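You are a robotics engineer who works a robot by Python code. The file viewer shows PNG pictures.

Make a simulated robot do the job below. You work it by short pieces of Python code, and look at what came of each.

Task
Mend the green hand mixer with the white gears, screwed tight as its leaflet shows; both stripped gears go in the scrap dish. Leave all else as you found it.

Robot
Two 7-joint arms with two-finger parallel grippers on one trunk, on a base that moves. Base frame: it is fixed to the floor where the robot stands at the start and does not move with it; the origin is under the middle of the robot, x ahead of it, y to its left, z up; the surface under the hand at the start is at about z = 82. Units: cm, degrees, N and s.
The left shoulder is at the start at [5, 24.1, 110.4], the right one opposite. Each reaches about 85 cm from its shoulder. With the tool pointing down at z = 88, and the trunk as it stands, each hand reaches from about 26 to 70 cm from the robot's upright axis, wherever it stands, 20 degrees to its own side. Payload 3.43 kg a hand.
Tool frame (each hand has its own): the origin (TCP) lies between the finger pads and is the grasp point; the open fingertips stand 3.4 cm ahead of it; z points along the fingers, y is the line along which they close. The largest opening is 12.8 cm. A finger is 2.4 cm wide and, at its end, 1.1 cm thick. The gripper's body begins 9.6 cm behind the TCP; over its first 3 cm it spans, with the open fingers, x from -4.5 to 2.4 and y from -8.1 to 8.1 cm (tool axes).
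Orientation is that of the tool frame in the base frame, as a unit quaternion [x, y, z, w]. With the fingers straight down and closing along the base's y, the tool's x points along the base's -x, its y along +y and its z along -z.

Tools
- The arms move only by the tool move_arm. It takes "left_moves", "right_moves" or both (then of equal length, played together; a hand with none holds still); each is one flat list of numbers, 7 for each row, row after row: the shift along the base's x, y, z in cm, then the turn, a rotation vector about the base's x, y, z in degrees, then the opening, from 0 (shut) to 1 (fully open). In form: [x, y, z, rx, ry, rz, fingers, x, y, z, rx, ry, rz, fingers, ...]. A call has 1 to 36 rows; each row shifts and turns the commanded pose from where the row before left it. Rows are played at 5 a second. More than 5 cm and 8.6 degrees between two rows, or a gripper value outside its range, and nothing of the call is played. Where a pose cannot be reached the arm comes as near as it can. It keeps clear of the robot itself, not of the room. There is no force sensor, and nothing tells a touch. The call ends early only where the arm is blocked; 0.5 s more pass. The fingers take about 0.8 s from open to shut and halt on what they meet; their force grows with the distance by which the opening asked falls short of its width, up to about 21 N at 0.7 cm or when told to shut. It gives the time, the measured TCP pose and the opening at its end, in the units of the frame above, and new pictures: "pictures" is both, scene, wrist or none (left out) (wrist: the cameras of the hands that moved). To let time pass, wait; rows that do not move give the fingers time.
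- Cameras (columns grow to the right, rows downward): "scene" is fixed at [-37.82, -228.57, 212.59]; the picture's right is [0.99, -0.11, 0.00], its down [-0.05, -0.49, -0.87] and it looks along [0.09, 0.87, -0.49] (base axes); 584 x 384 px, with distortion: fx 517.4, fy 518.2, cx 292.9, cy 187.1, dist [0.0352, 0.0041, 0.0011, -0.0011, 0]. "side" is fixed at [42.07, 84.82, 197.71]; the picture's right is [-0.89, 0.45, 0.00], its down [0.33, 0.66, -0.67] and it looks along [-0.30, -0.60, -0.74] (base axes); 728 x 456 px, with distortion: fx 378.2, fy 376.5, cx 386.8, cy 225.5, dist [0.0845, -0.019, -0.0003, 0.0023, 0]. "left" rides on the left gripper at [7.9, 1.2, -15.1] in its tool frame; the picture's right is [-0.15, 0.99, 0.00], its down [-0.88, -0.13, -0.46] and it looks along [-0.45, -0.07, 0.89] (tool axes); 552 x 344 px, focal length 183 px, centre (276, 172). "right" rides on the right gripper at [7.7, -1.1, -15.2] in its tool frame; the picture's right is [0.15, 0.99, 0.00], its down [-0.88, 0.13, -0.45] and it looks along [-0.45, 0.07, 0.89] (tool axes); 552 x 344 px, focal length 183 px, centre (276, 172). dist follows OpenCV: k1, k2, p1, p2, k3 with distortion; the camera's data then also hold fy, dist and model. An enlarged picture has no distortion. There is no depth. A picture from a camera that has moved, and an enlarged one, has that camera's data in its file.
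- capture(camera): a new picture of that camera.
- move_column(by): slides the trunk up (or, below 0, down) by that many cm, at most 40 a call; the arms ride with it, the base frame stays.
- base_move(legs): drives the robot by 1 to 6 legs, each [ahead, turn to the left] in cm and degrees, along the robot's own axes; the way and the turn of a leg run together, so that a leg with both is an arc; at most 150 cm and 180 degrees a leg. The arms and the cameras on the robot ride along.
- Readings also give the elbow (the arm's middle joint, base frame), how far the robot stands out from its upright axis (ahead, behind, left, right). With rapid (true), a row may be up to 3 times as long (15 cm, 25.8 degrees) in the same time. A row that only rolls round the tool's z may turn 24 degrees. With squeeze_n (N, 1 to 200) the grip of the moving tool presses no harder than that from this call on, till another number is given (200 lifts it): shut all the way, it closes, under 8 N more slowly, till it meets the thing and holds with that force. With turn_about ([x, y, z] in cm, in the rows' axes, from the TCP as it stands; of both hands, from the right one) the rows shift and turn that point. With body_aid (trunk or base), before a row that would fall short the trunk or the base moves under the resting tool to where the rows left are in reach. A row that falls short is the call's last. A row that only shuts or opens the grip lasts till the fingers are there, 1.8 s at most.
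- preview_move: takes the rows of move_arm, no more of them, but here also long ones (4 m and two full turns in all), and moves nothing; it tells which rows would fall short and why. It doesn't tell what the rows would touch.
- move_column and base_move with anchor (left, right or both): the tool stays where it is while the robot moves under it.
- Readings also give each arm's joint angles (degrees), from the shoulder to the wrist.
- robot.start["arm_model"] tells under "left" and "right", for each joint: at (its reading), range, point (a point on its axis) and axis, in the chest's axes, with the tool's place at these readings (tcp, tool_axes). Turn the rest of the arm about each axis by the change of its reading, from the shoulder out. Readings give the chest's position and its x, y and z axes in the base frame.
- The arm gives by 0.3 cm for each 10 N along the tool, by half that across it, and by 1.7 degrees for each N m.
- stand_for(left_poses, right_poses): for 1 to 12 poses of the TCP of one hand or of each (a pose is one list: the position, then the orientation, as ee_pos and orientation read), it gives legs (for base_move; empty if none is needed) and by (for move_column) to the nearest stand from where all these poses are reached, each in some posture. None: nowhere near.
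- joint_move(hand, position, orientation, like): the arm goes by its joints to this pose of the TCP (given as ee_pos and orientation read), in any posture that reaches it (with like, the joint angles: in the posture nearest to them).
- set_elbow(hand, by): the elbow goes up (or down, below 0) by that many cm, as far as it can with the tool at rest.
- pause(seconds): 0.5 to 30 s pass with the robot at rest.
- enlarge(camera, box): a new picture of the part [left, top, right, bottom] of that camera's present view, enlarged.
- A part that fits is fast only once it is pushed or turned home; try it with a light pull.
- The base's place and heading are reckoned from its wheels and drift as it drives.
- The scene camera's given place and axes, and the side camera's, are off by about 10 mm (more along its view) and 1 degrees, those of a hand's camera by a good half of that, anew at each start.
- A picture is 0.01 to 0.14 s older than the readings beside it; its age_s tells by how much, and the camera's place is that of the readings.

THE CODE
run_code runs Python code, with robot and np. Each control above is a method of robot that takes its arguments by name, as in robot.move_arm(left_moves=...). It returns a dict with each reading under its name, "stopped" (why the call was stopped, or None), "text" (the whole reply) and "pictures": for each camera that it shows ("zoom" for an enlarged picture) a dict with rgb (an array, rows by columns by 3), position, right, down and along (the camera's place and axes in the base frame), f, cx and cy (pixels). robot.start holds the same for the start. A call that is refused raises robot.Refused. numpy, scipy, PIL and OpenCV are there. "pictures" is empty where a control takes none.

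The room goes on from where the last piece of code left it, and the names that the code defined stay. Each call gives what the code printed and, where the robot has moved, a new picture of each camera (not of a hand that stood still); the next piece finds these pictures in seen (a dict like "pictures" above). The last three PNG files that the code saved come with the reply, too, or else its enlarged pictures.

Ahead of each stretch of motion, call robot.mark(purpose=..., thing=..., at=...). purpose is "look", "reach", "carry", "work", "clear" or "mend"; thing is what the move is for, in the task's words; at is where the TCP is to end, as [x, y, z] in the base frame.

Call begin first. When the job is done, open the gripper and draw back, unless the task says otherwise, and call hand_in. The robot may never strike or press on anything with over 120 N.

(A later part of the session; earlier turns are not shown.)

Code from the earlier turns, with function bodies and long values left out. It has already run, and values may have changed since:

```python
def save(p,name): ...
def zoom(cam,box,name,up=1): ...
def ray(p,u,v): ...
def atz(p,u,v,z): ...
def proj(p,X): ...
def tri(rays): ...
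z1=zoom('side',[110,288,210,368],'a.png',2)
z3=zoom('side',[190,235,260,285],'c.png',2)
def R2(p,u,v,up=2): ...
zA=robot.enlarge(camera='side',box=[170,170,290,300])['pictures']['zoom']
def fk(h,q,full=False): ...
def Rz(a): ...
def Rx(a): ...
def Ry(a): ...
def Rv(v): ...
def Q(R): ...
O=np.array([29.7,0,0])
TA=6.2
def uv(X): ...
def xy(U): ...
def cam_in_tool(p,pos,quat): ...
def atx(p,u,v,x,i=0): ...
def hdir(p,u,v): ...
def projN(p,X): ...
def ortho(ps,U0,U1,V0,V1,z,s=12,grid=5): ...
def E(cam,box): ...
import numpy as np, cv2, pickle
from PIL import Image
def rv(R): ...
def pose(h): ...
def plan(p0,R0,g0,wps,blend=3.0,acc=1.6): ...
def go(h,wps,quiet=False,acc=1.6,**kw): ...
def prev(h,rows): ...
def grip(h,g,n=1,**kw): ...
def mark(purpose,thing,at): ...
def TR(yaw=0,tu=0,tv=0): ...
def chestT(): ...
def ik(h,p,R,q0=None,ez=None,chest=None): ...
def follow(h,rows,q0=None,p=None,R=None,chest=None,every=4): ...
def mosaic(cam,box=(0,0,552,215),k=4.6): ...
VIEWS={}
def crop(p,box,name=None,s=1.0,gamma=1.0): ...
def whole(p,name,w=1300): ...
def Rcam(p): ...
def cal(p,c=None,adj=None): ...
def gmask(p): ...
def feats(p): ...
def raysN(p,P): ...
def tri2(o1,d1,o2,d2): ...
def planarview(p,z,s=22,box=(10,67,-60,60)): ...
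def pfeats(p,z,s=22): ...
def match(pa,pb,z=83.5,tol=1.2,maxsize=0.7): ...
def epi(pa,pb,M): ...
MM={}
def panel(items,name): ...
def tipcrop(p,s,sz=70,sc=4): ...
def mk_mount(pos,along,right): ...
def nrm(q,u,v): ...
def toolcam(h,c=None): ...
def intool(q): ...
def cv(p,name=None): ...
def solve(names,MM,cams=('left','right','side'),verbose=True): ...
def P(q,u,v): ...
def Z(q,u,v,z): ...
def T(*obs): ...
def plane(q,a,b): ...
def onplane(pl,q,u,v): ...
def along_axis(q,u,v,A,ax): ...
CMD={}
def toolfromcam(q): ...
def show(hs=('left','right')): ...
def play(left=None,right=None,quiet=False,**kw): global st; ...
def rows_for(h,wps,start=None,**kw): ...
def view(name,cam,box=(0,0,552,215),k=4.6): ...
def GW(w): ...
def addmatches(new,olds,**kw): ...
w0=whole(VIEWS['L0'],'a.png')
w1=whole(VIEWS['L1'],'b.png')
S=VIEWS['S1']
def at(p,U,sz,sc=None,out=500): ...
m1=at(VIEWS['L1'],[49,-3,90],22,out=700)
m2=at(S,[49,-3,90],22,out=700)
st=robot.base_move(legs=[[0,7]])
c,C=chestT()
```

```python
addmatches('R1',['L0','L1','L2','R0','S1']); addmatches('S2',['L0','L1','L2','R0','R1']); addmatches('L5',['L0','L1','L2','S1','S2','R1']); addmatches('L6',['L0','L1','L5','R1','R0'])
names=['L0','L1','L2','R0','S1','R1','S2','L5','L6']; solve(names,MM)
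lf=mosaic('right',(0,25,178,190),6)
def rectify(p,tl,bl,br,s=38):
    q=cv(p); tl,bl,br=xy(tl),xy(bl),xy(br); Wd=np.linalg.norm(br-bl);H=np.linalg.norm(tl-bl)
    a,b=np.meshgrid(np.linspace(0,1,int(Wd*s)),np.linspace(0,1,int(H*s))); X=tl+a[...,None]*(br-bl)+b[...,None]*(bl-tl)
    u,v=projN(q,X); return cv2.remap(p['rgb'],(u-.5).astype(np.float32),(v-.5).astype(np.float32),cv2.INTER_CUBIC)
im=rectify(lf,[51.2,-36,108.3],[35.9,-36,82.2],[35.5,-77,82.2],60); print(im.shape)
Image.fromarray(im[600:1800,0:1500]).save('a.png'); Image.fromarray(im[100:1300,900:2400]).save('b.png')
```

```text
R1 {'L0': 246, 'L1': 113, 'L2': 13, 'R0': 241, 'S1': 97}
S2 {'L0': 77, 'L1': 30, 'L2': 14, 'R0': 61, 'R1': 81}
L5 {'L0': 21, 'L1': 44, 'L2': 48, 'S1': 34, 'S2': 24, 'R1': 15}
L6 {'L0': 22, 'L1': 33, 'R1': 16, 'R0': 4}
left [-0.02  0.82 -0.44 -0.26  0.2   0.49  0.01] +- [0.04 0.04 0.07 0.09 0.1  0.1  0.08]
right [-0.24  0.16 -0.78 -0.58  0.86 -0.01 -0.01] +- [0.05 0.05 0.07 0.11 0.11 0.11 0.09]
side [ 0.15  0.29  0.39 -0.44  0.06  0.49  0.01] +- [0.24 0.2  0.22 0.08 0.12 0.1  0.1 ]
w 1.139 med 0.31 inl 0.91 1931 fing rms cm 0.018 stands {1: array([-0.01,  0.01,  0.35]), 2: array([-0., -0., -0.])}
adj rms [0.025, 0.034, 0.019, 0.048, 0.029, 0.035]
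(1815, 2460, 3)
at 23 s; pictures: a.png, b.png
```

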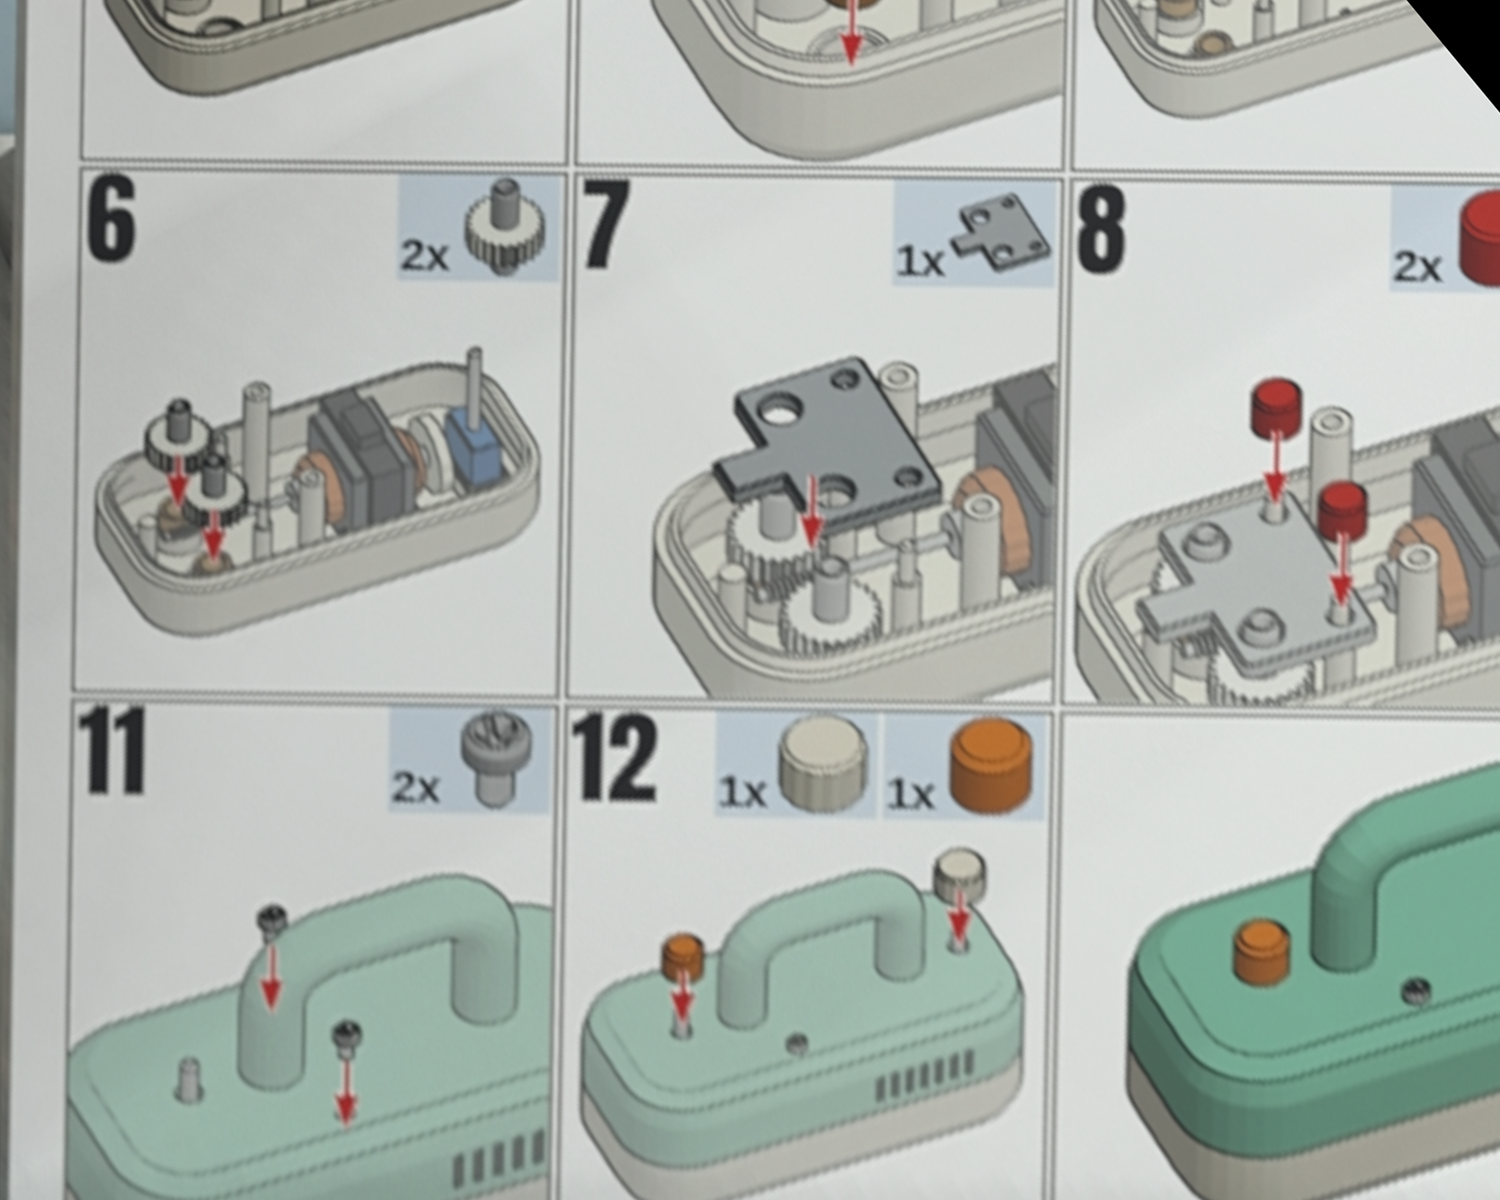

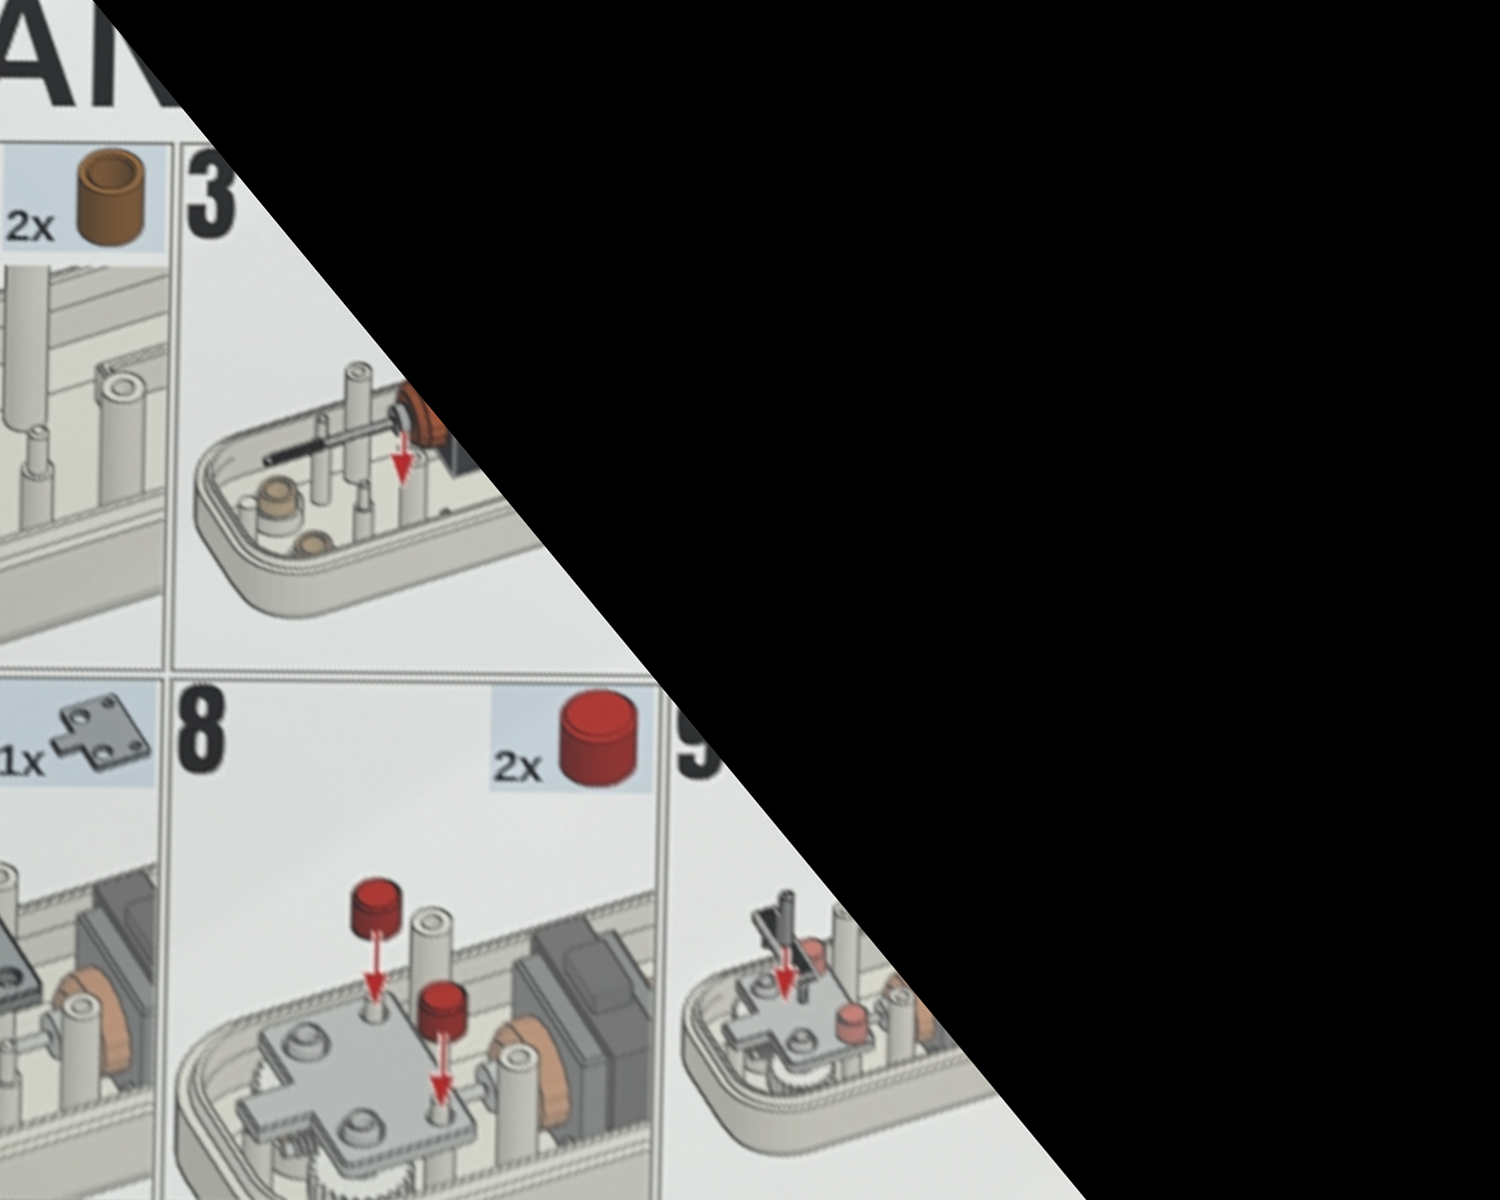

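```python
CMD['right']=toolfromcam(VIEWS['R1']); CMD['left']=toolfromcam(VIEWS['L6'])
RW=TR(-90)
rows=rows_for('right',[dict(p=xy([49.6,-11.9,100.5]),R=RW,g=GW(3.6))]); follow('right',rows,every=6)
mark('reach','white knob of the green hand mixer',xy([49.6,-11.9,92.5]))
play(right=rows)
view('R2','right'); addmatches('R2',['L0','L1','R0','R1','S2','L5','L2']); names.append('R2'); solve(names,MM)
whole(VIEWS['R2'],'a.png');
```

```text
0 [ 28.83  -7.92 121.94] [ 112.   44.  -75.  102.  -66.  115. -112.] 0.0 [ 21.33 -33.8  132.16] 41.6
6 [ 38.15  -9.75 112.34] [104.  45. -85.  92. -80. 104. -84.] 0.0 [ 22.2  -34.15 128.41] 45.3
12 [ 47.95 -11.67 102.26] [ 94.  38. -91.  68. -87.  92. -55.] 0.0 [ 24.49 -30.53 124.57] 52.7
14 [ 49.63 -12.   100.53] [ 92.  36. -92.  62. -88.  90. -51.] 0.0 [ 24.99 -29.33 123.82] 54.3
right cmd [ 49.6 -11.9 100.5] read-cmd [ 0.15 -0.05 -0.02] [-0.07  0.25 -0.2 ] gap 3.59 q [98, 35, -104, 62, -79, 85, -52] elb [ 25. -29. 126.]
t 26.4 chest [-14.24   3.68 122.8 ] 
R2 {'L0': 27, 'L1': 4, 'R0': 18, 'R1': 39, 'S2': 39}
left [-0.01  0.84 -0.46 -0.2   0.18  0.5  -0.  ] +- [0.04 0.03 0.06 0.08 0.09 0.09 0.08]
right [-0.23  0.19 -0.81 -0.5   0.83  0.04 -0.03] +- [0.05 0.05 0.07 0.1  0.1  0.09 0.09]
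side [ 0.04  0.38  0.33 -0.39  0.14  0.55  0.  ] +- [0.22 0.18 0.21 0.07 0.1  0.08 0.1 ]
w 1.14 med 0.32 inl 0.9 2058 fing rms cm 0.018 stands {1: array([-0.05,  0.02,  0.29]), 2: array([ 0., -0.,  0.])}
adj rms [0.027, 0.039, 0.023, 0.055, 0.033, 0.041]
at 26 s; pictures: scene, right, side, a.png
```

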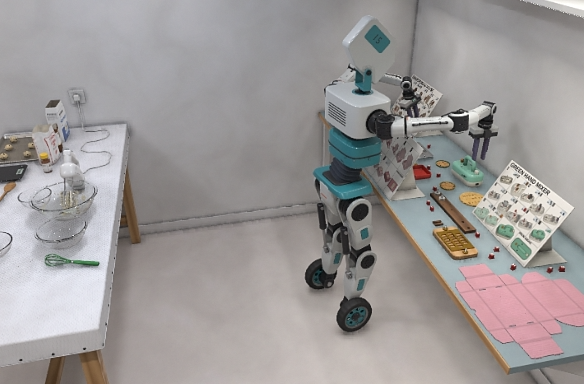

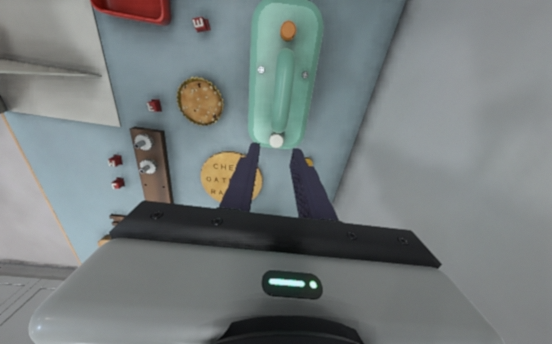

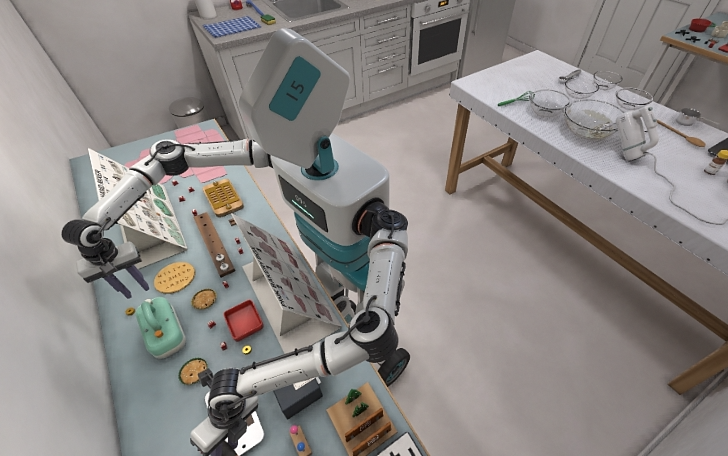

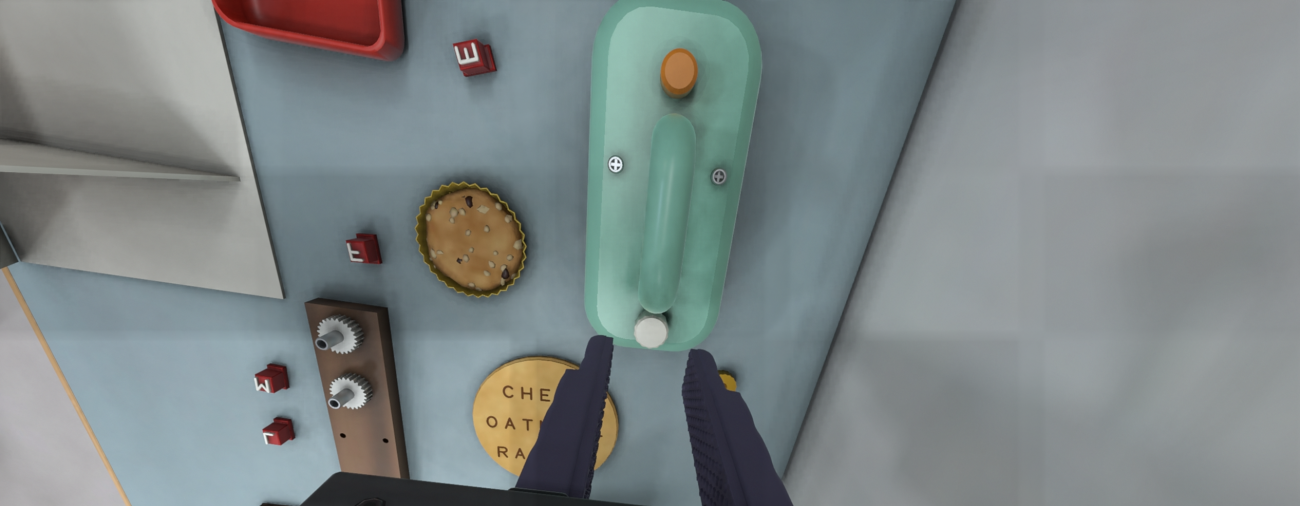

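```python
lib7=r'''
def circ(U,r,n=60):
    a=np.linspace(0,2*np.pi,n,endpoint=False); return np.array(U,float)+r*np.c_[np.cos(a),np.sin(a),0*a]
def W3(U): return np.array(U,float)@Rz(TA).T+O
def draw(q,polys,col=(255,0,255),dots=True,frame='uv'):
    q=dict(q); im=q['rgb'].copy(); c=cv(q) if frame=='uv' else intool(q)
    for k,Pn in enumerate(polys):
        Pn=np.atleast_2d(np.array(Pn,float)); u,v=projN(c,W3(Pn) if frame=='uv' else Pn)
        for a,b in zip(u,v):
            if abs(a)<1e4 and abs(b)<1e4: cv2.circle(im,(int((a-.5)*16),int((b-.5)*16)),int(16*(1.2 if len(Pn)>1 else 2.5)),col,-1,cv2.LINE_AA,4)
    q['rgb']=im; return q
def at(p,U,sz,out=450,gamma=1.0):
    q=cv(p); c=proj(q,xy(U)); d=(xy(U)-q['position'])@q['along']; r=sz/2*q['f']/d
    return win(p,c,r,out,gamma)
def win(p,c,r,out=450,gamma=1.0):
    s=out/(2*r); x0,y0=c[0]-r,c[1]-r
    M=np.array([[s,0,-x0*s+.5*s-.5],[0,s,-y0*s+.5*s-.5]]); im=cv2.warpAffine(p['rgb'],M,(out,out),flags=cv2.INTER_CUBIC)
    if gamma!=1: im=(255*(im/255.)**gamma).astype(np.uint8)
    q={k:v for k,v in p.items() if isinstance(k,str) and k not in('kp','de','ks')}; q.update(rgb=im,f=p['f']*s,cx=(p['cx']-x0)*s,cy=(p['cy']-y0)*s); return q
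def att(p,Xt,sz,out=450,gamma=1.0):
    q=intool(p); c=proj(q,Xt); d=(np.array(Xt,float)-q['position'])@q['along']; return win(p,c,sz/2*q['f']/d,out,gamma)
def grid(rows,name):
    R=[]
    for items in rows:
        ims=[q['rgb'] for q in items]; H=max(i.shape[0] for i in ims); R.append(np.hstack([np.pad(i,((0,H-i.shape[0]),(0,0),(0,0))) for i in ims]))
    Wd=max(r.shape[1] for r in R); Image.fromarray(np.vstack([np.pad(r,((0,0),(0,Wd-r.shape[1]),(0,0))) for r in R])).save(name)
def ZT(q,u,v,val,i=2):
    o,d=ray(intool(q),u,v); return o+d*(val-o[i])/d[i]
'''
open('/workdir/lib7.py','w').write(lib7); exec(lib7)
Wk=np.array([49.65,-11.95,90.67]); Ok=np.array([49.35,0.95,90.35]); Sn=np.array([46.6,-3.3,89.12]); Sf=np.array([52.45,-3.0,89.12])
vs=['R2','L1','S2','R1']
cw=[at(VIEWS[n],Wk,4,360) for n in vs]; co=[at(VIEWS[n],Ok,4,360) for n in vs]
grid([[draw(q,[circ(Wk,1.0,24),Wk]) for q in cw],[draw(q,[circ(Ok,.75,24),Ok]) for q in co]],'a.png')
cn=[at(VIEWS[n],Sn,2,360) for n in vs]; cf=[at(VIEWS[n],Sf,2,360) for n in vs]
grid([[draw(q,[circ(Sn,.45,16)]) for q in cn],[draw(q,[circ(Sf,.45,16)]) for q in cf]],'b.png')
```

```text
at 26 s; pictures: a.png, b.png
```

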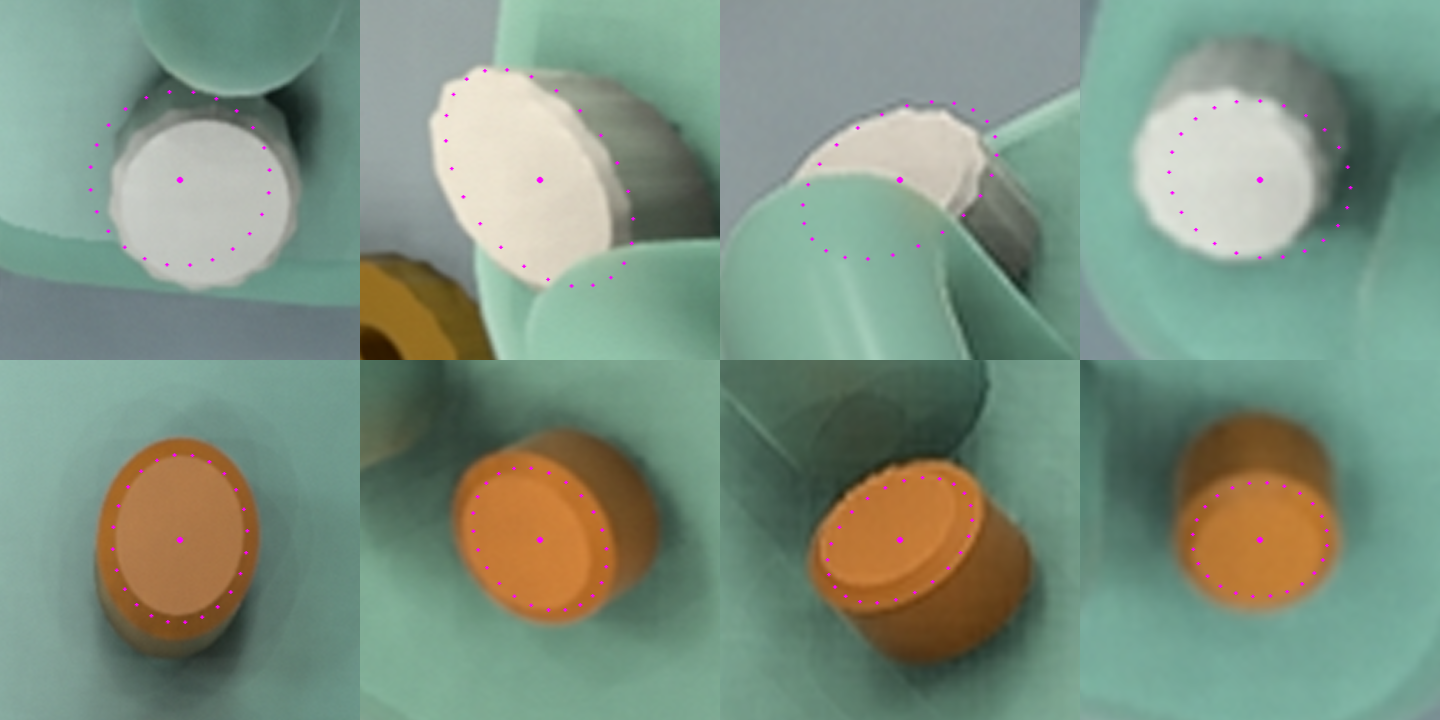

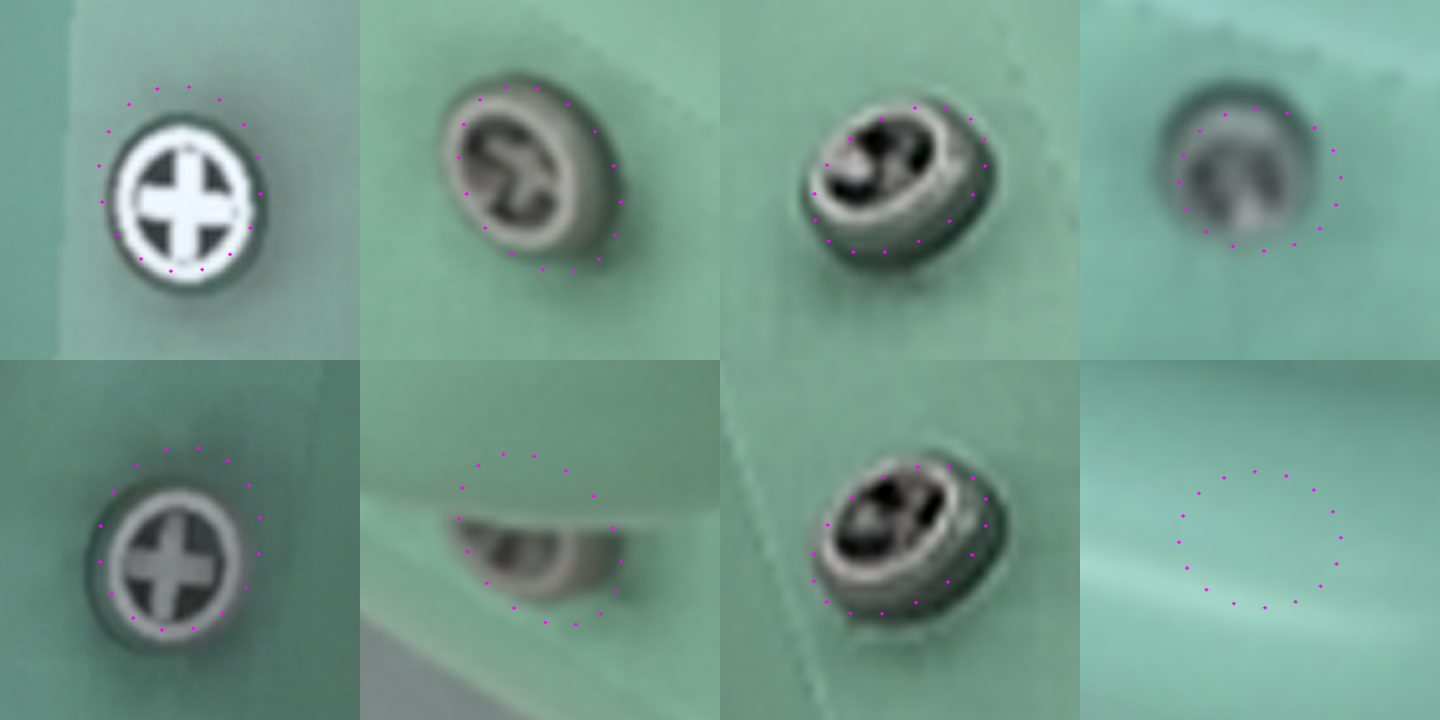

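```python
Wk,e=T((cw[0],204,205),(cw[1],161,178),(cw[3],148,178)); print(Wk,e)
Ok,e=T((co[0],180,175),(co[1],167,181),(co[2],168,168),(co[3],178,188)); print(Ok,e)
Sn,e=T((cn[0],184,202),(cn[1],151,171),(cn[2],159,163),(cn[3],158,180)); print(Sn,e)
Sf,e=T((cf[0],175,206),(cf[2],169,158)); print(Sf,e)
print(Sf-Sn,np.degrees(np.arctan2(*(Sf-Sn)[1::-1])),Ok-Wk,np.degrees(np.arctan2(-(Ok-Wk)[0],(Ok-Wk)[1])))
print('cam-derived',uv(toolfromcam(VIEWS['R2'])[0]),'cmd',uv(CMD['right'][0]))
M0=(Sn+Sf)/2
big=[at(VIEWS[n],[49.5,-6,89],24,700) for n in ('R2','S2')]
ccw=[at(VIEWS[n],Wk-[0,0,.8],4,350) for n in vs]
grid([big,[draw(q,[circ(Wk-[0,0,.15],1.05,24),circ([Wk[0],Wk[1],89.1],1.05,24)]) for q in ccw]],'a.png')
```

```text
[ 49.95 -12.31  90.35] [0.034, 0.041, 0.015]
[49.34  0.92 90.6 ] [0.028, 0.02, 0.028, 0.026]
[46.64 -3.42 89.18] [0.015, 0.01, 0.023, 0.022]
[52.45 -3.13 89.18] [0.008, 0.008]
[5.81 0.29 0.  ] 2.852946538998238 [-0.61 13.23  0.25] 2.6366826133935537
cam-derived [ 49.73 -11.79 100.4 ] cmd [ 49.6 -11.9 100.5]
at 26 s; pictures: a.png
```

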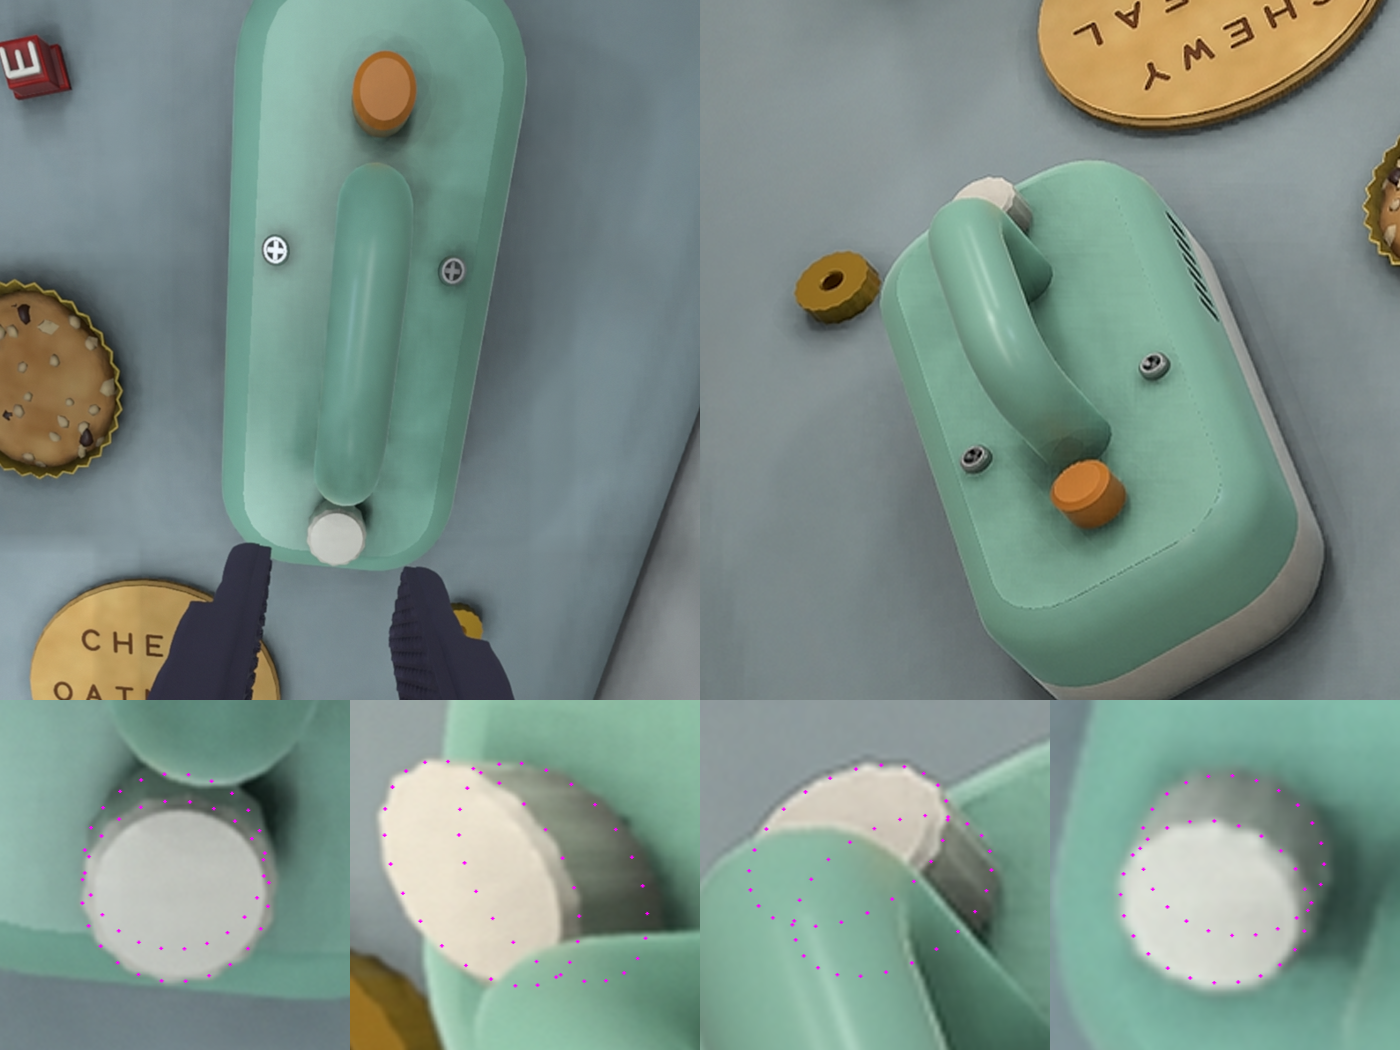

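```python
def resync(h,name,wr=0.6):
    p,R=toolfromcam(VIEWS[name]); c,C=CMD[h]; d=rv(R@C.T); print('resync',Rz(-TA)@(p-c),Rz(-TA)@d); CMD[h]=(p,Rv(d*wr)@C)
MY=2.72
def MX(a,b,z): return np.r_[(M0+Rz(MY)@[a,b,0])[:2],z]
resync('right','R2')
RW=TR(-90+MY)
pW=xy([Wk[0],Wk[1],92.5])
go('right',[dict(p=pW+[0,0,3],R=RW,v=3),dict(p=pW,v=1.2)])
view('R3','right',(215,60,335,215),4.6)
grip('right',0)
view('R4','right',(215,60,335,215),4.6)
sA=mosaic('scene',(440,140,500,195),6)
mark('work','white knob of the green hand mixer',pW+[0,0,2.5])
play(right=[[0,0,.2,0,0,0,0],[0,0,.25,0,0,0,0],[0,0,.25,0,0,0,0]])
view('R5','right',(215,60,335,215),4.6)
sB=mosaic('scene',(440,140,500,195),6)
grid([[crop(VIEWS[n],(100,150,450,600),None,1.3) for n in ('R3','R4','R5')]],'a.png'); panel([sA,sB],'b.png')
```

```text
resync [ 0.13  0.11 -0.1 ] [-0.12  0.24 -0.13]
right cmd [ 49.95 -12.31  92.5 ] read-cmd [-0.06  0.01  0.2 ] [-0.   -0.16  0.  ] gap 3.59 q [90, 34, -105, 60, -82, 77, -55] elb [ 25. -29. 123.]
t 28.0 chest [-14.25   3.68 122.8 ] 
right cmd [ 49.95 -12.31  92.5 ] read-cmd [-0.06  0.    0.19] [-0.   -0.16  0.  ] gap 2.13 q [90, 34, -105, 60, -82, 77, -55] elb [ 25. -29. 123.]
t 28.5 chest [-14.25   3.68 122.8 ] 
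right cmd [ 49.95 -12.31  93.2 ] read-cmd [-0.08 -0.05  0.18] [-0.   -0.16  0.  ] gap 2.13 q [91, 34, -105, 61, -82, 78, -55] elb [ 25. -29. 123.]
t 29.5 chest [-14.25   3.68 122.8 ]
at 30 s; pictures: scene, right, side, a.png, b.png
```

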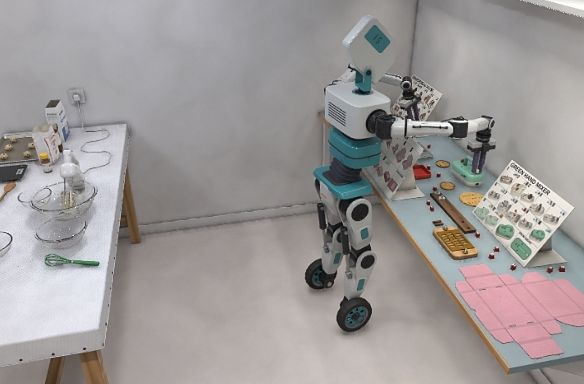

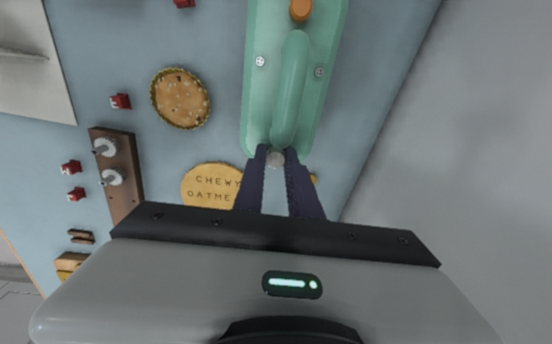

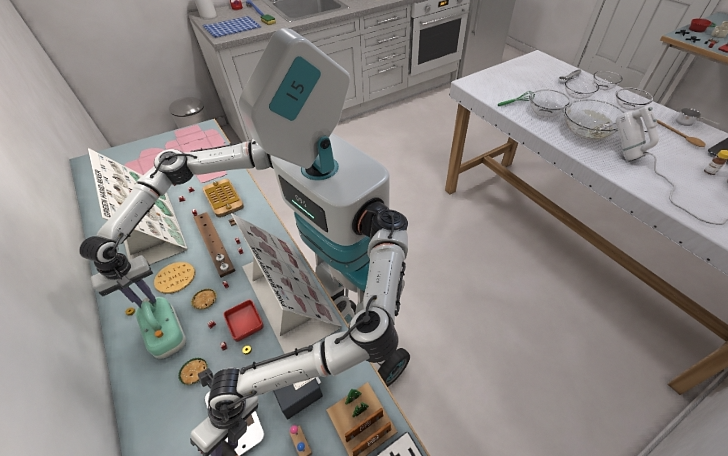

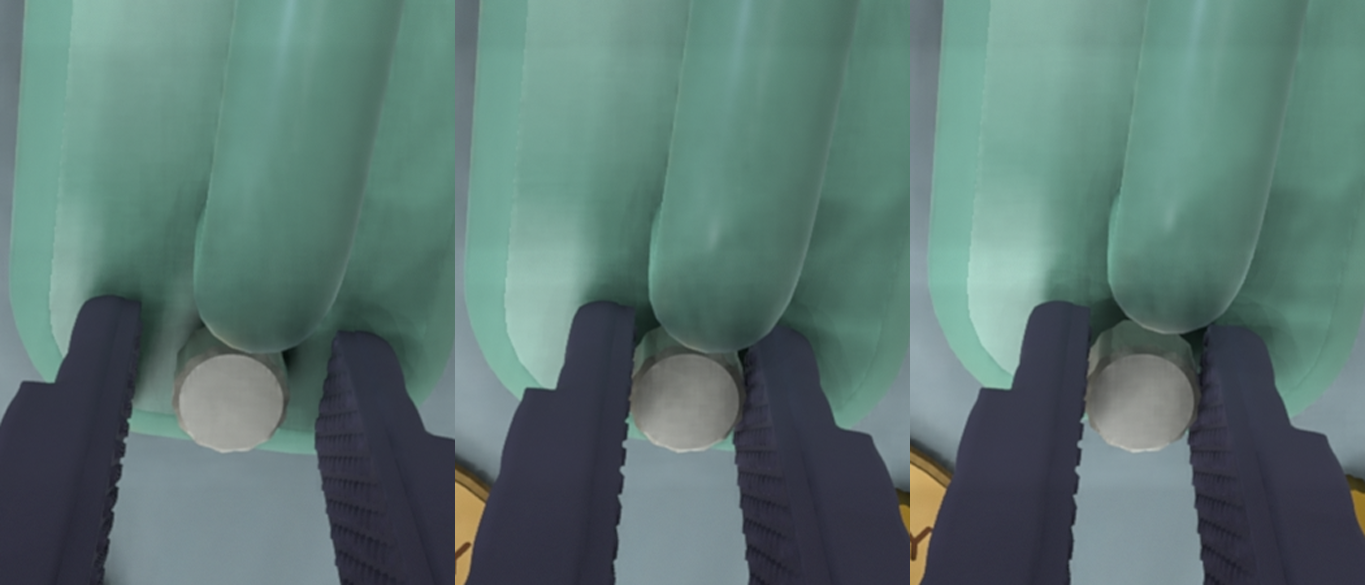

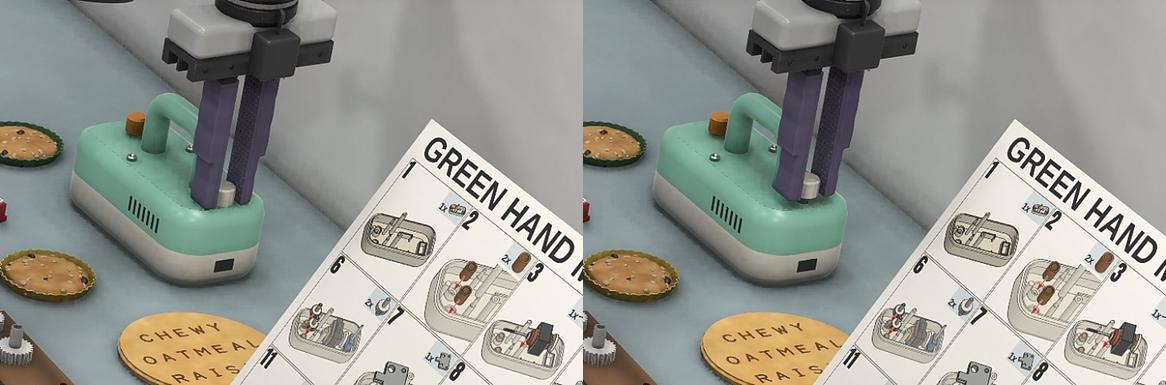

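```python
REC={}
REC['white_home']=(pW.copy(),RW.copy())
pk=xy([51.3,-20.5,85.62])
mark('carry','white knob of the green hand mixer',pk)
go('right',[dict(p=pW+[0,0,3.2],v=1.5,b=1),dict(p=xy([51.3,-20.5,95]),b=3),dict(p=pk+[0,0,1.5],v=3,b=.5),dict(p=pk,v=.7)])
REC['white_park']=CMD['right']
view('R6','right',(160,0,400,215),4.6)
sB=mosaic('scene',(440,150,500,205),6)
panel([whole(VIEWS['R6'],None,800),sB],'a.png')
```

```text
!! time_s: 31.6
left_ee_pos: [65.25, 48.23, 98.19]
left_orientation: [0.847, -0.506, 0.125, -0.107]
left_finger_gap: 3.23
left_joint angles: [100.7, 41.9, -111.9, 78.3, 92.0, -60.6, 136.7]
left_elbow: [28.81, 52.37, 126.43]
right_ee_pos: [83.63, -15.1, 92.61]
right_orientation: [0.651, 0.759, 0.004, -0.001]
right_finger_gap: 2.13
right_joint angles: [88.6, 39.8, -102.9, 52.3, -82.0, 78.2, -68.5]
right_elbow: [57.23, -28.57, 121.78]
right joints allow a turn about the tool's z of: [240.0, -100.0]
trunk travel left (down, up): [-40.2, -0.1]
robot x, y, heading: [15.27, 2.31, 18.5]
stands out: [66.0, 28.0, 50.6, 48.8]
chest position: [14.92, 2.26, 122.82]
chest axes: [[0.9482, 0.3176, 0.0019], [-0.3176, 0.9482, -0.0011], [-0.0021, 0.0004, 1.0]]
stopped in row 9 (right hand): the arm was blocked; the commanded pose is now the measured one
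right cmd [ 51.3  -20.5   85.62] read-cmd [ 0.68 -0.34  6.99] [ 0.4  -0.26 -0.16] gap 2.13 q [89, 40, -103, 52, -82, 78, -68] elb [ 24. -31. 122.]
t 31.6 chest [-14.45   3.84 122.82] STOPPED: stopped in row 9 (right hand): the arm was blocked; the commanded pose is now the measured one
Traceback (most recent call last):
  File "code35", line 6, in <module>
    go('right',[dict(p=pW+[0,0,3.2],v=1.5,b=1),dict(p=xy([51.3,-20.5,95]),b=3),dict(p=pk+[0,0,1.5],v=3,b=.5),dict(p=pk,v=.7)])
    ~~^^^^^^^^^^^^^^^^^^^^^^^^^^^^^^^^^^^^^^^^^^^^^^^^^^^^^^^^^^^^^^^^^^^^^^^^^^^^^^^^^^^^^^^^^^^^^^^^^^^^^^^^^^^^^^^^^^^^^^^^
RuntimeError: stopped
at 32 s; pictures: scene, right, side
```

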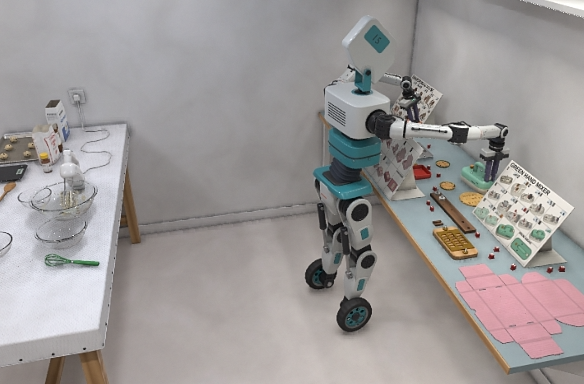

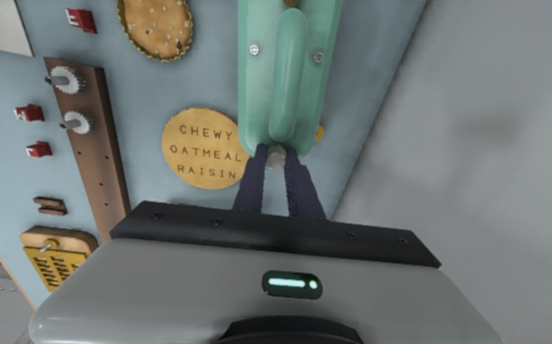

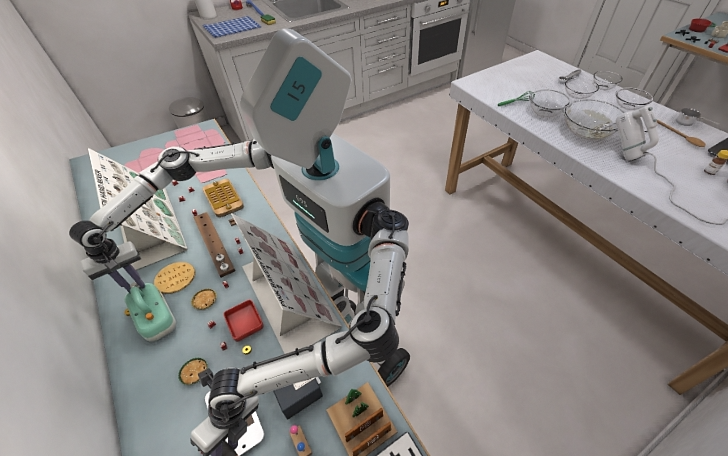

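```python
view('R6','right',(0,0,400,215),4.6); whole(VIEWS['R6'],'a.png',1300)
sC=mosaic('scene',(440,140,520,215),6); whole(sC,'b.png',1100)
view('S3','side',(100,250,221,360),6); whole(VIEWS['S3'],'c.png',1000);
```

```text
at 32 s; pictures: a.png, b.png, c.png
```

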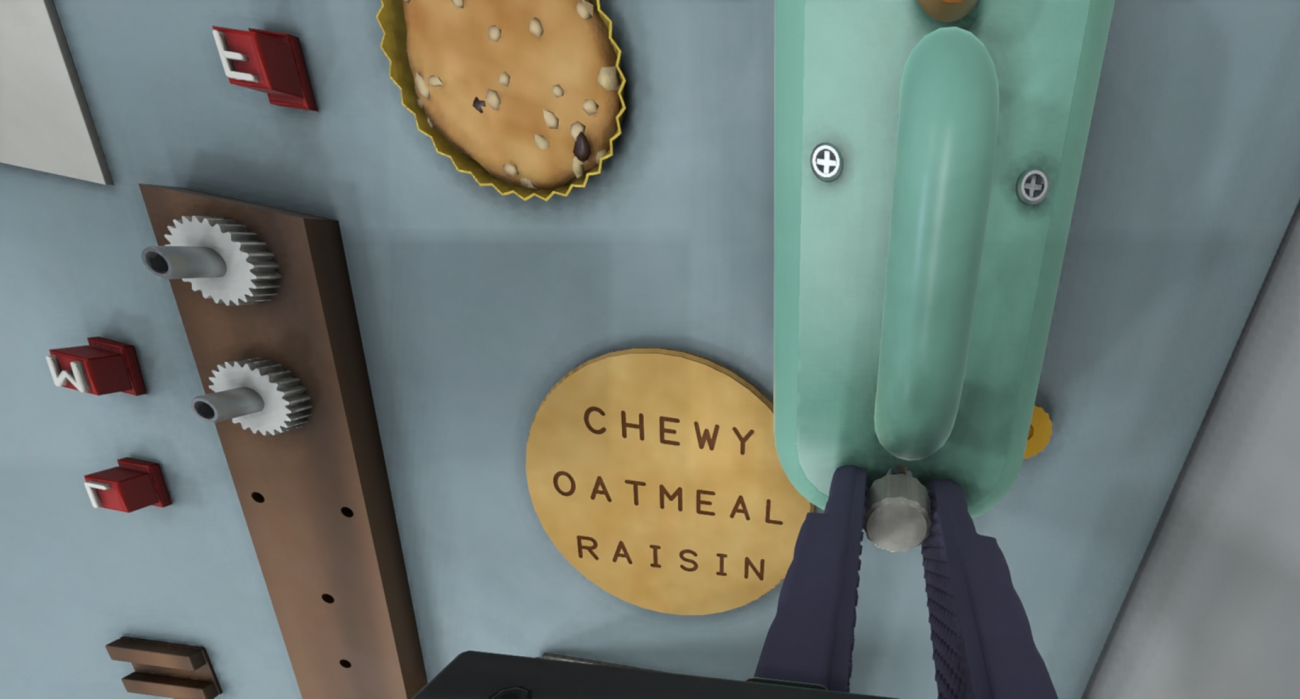

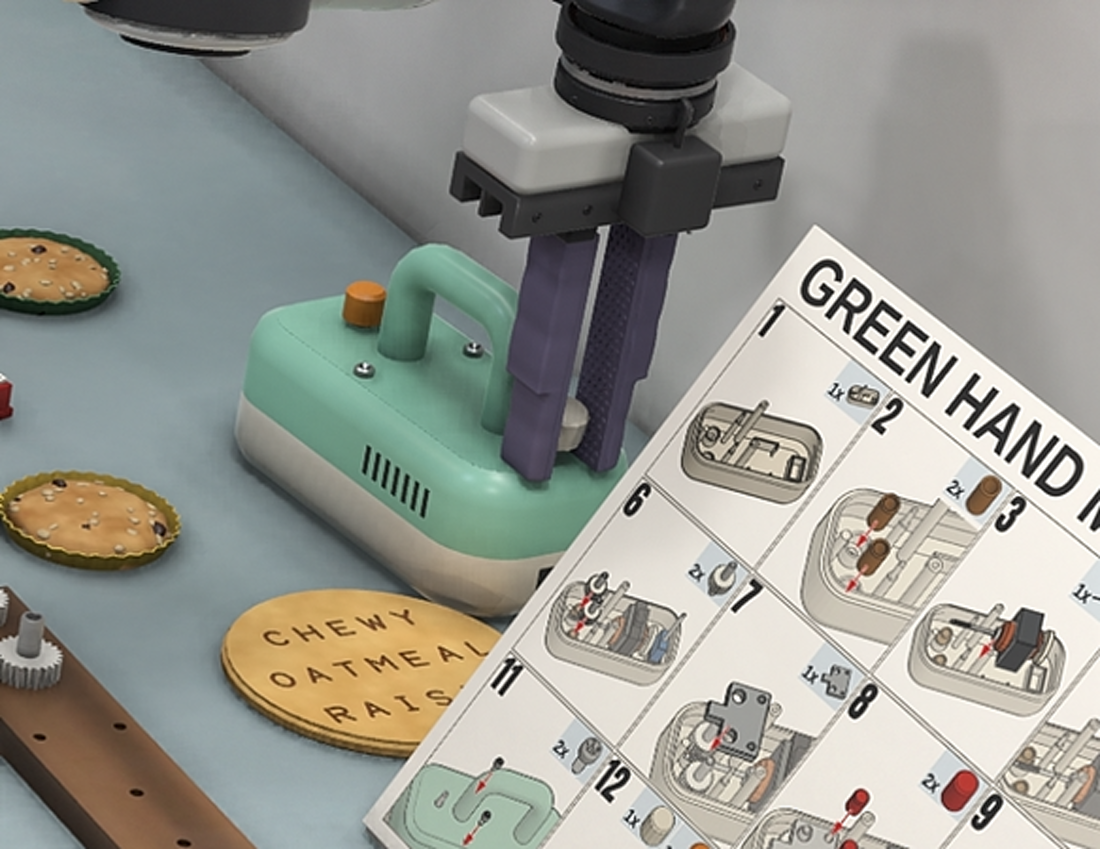

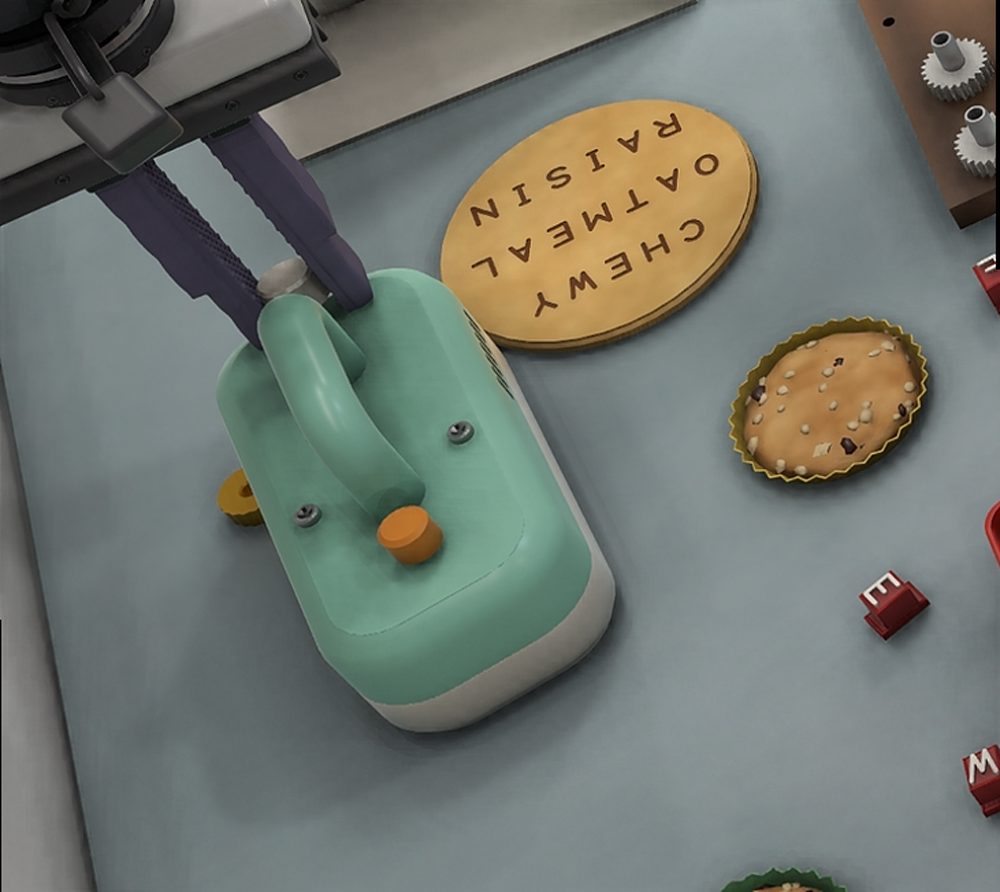

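```python
addmatches('R6',['R1','R2','S2','L0','R0']); 
h6=mosaic('right',(232,125,324,182),6); h6['name']='R6'
a=crop(h6,(130,20,400,330),None,2.6,0.7)
sD=mosaic('scene',(470,160,500,182),14); b=whole(sD,None,800); 
panel([a,b],'a.png')
q=whole(VIEWS['R6'],None,1300); s3=whole(VIEWS['S3'],None,1000)
n2,e=T((q,826,162),(s3,459,431)); f2,e2=T((q,1033,187),(s3,306,514)); print(n2,e,f2,e2,np.degrees(np.arctan2(*(f2-n2)[1::-1])))
print('orange',Z(s3,404,527,90.6))
print('tcp',uv(toolfromcam(VIEWS['R6'])[0]))
o2=ortho([cv(VIEWS['S2'])],30,66,-38,8,82.6,15); o3=ortho([cv(VIEWS['S3'])],30,66,-38,8,82.6,15)
Image.fromarray(np.hstack([o2,o3])).save('b.png')
```

```text
R6 {'R1': 41, 'R2': 52, 'S2': 83, 'L0': 15, 'R0': 58}
[ 48.14 -11.3   88.94] [0.014, 0.014] [ 53.95 -10.71  88.92] [0.007, 0.007] 5.774982368772514
orange [50.41 -6.59 90.6 ]
tcp [ 51.97 -20.87  92.6 ]
at 32 s; pictures: a.png, b.png
```

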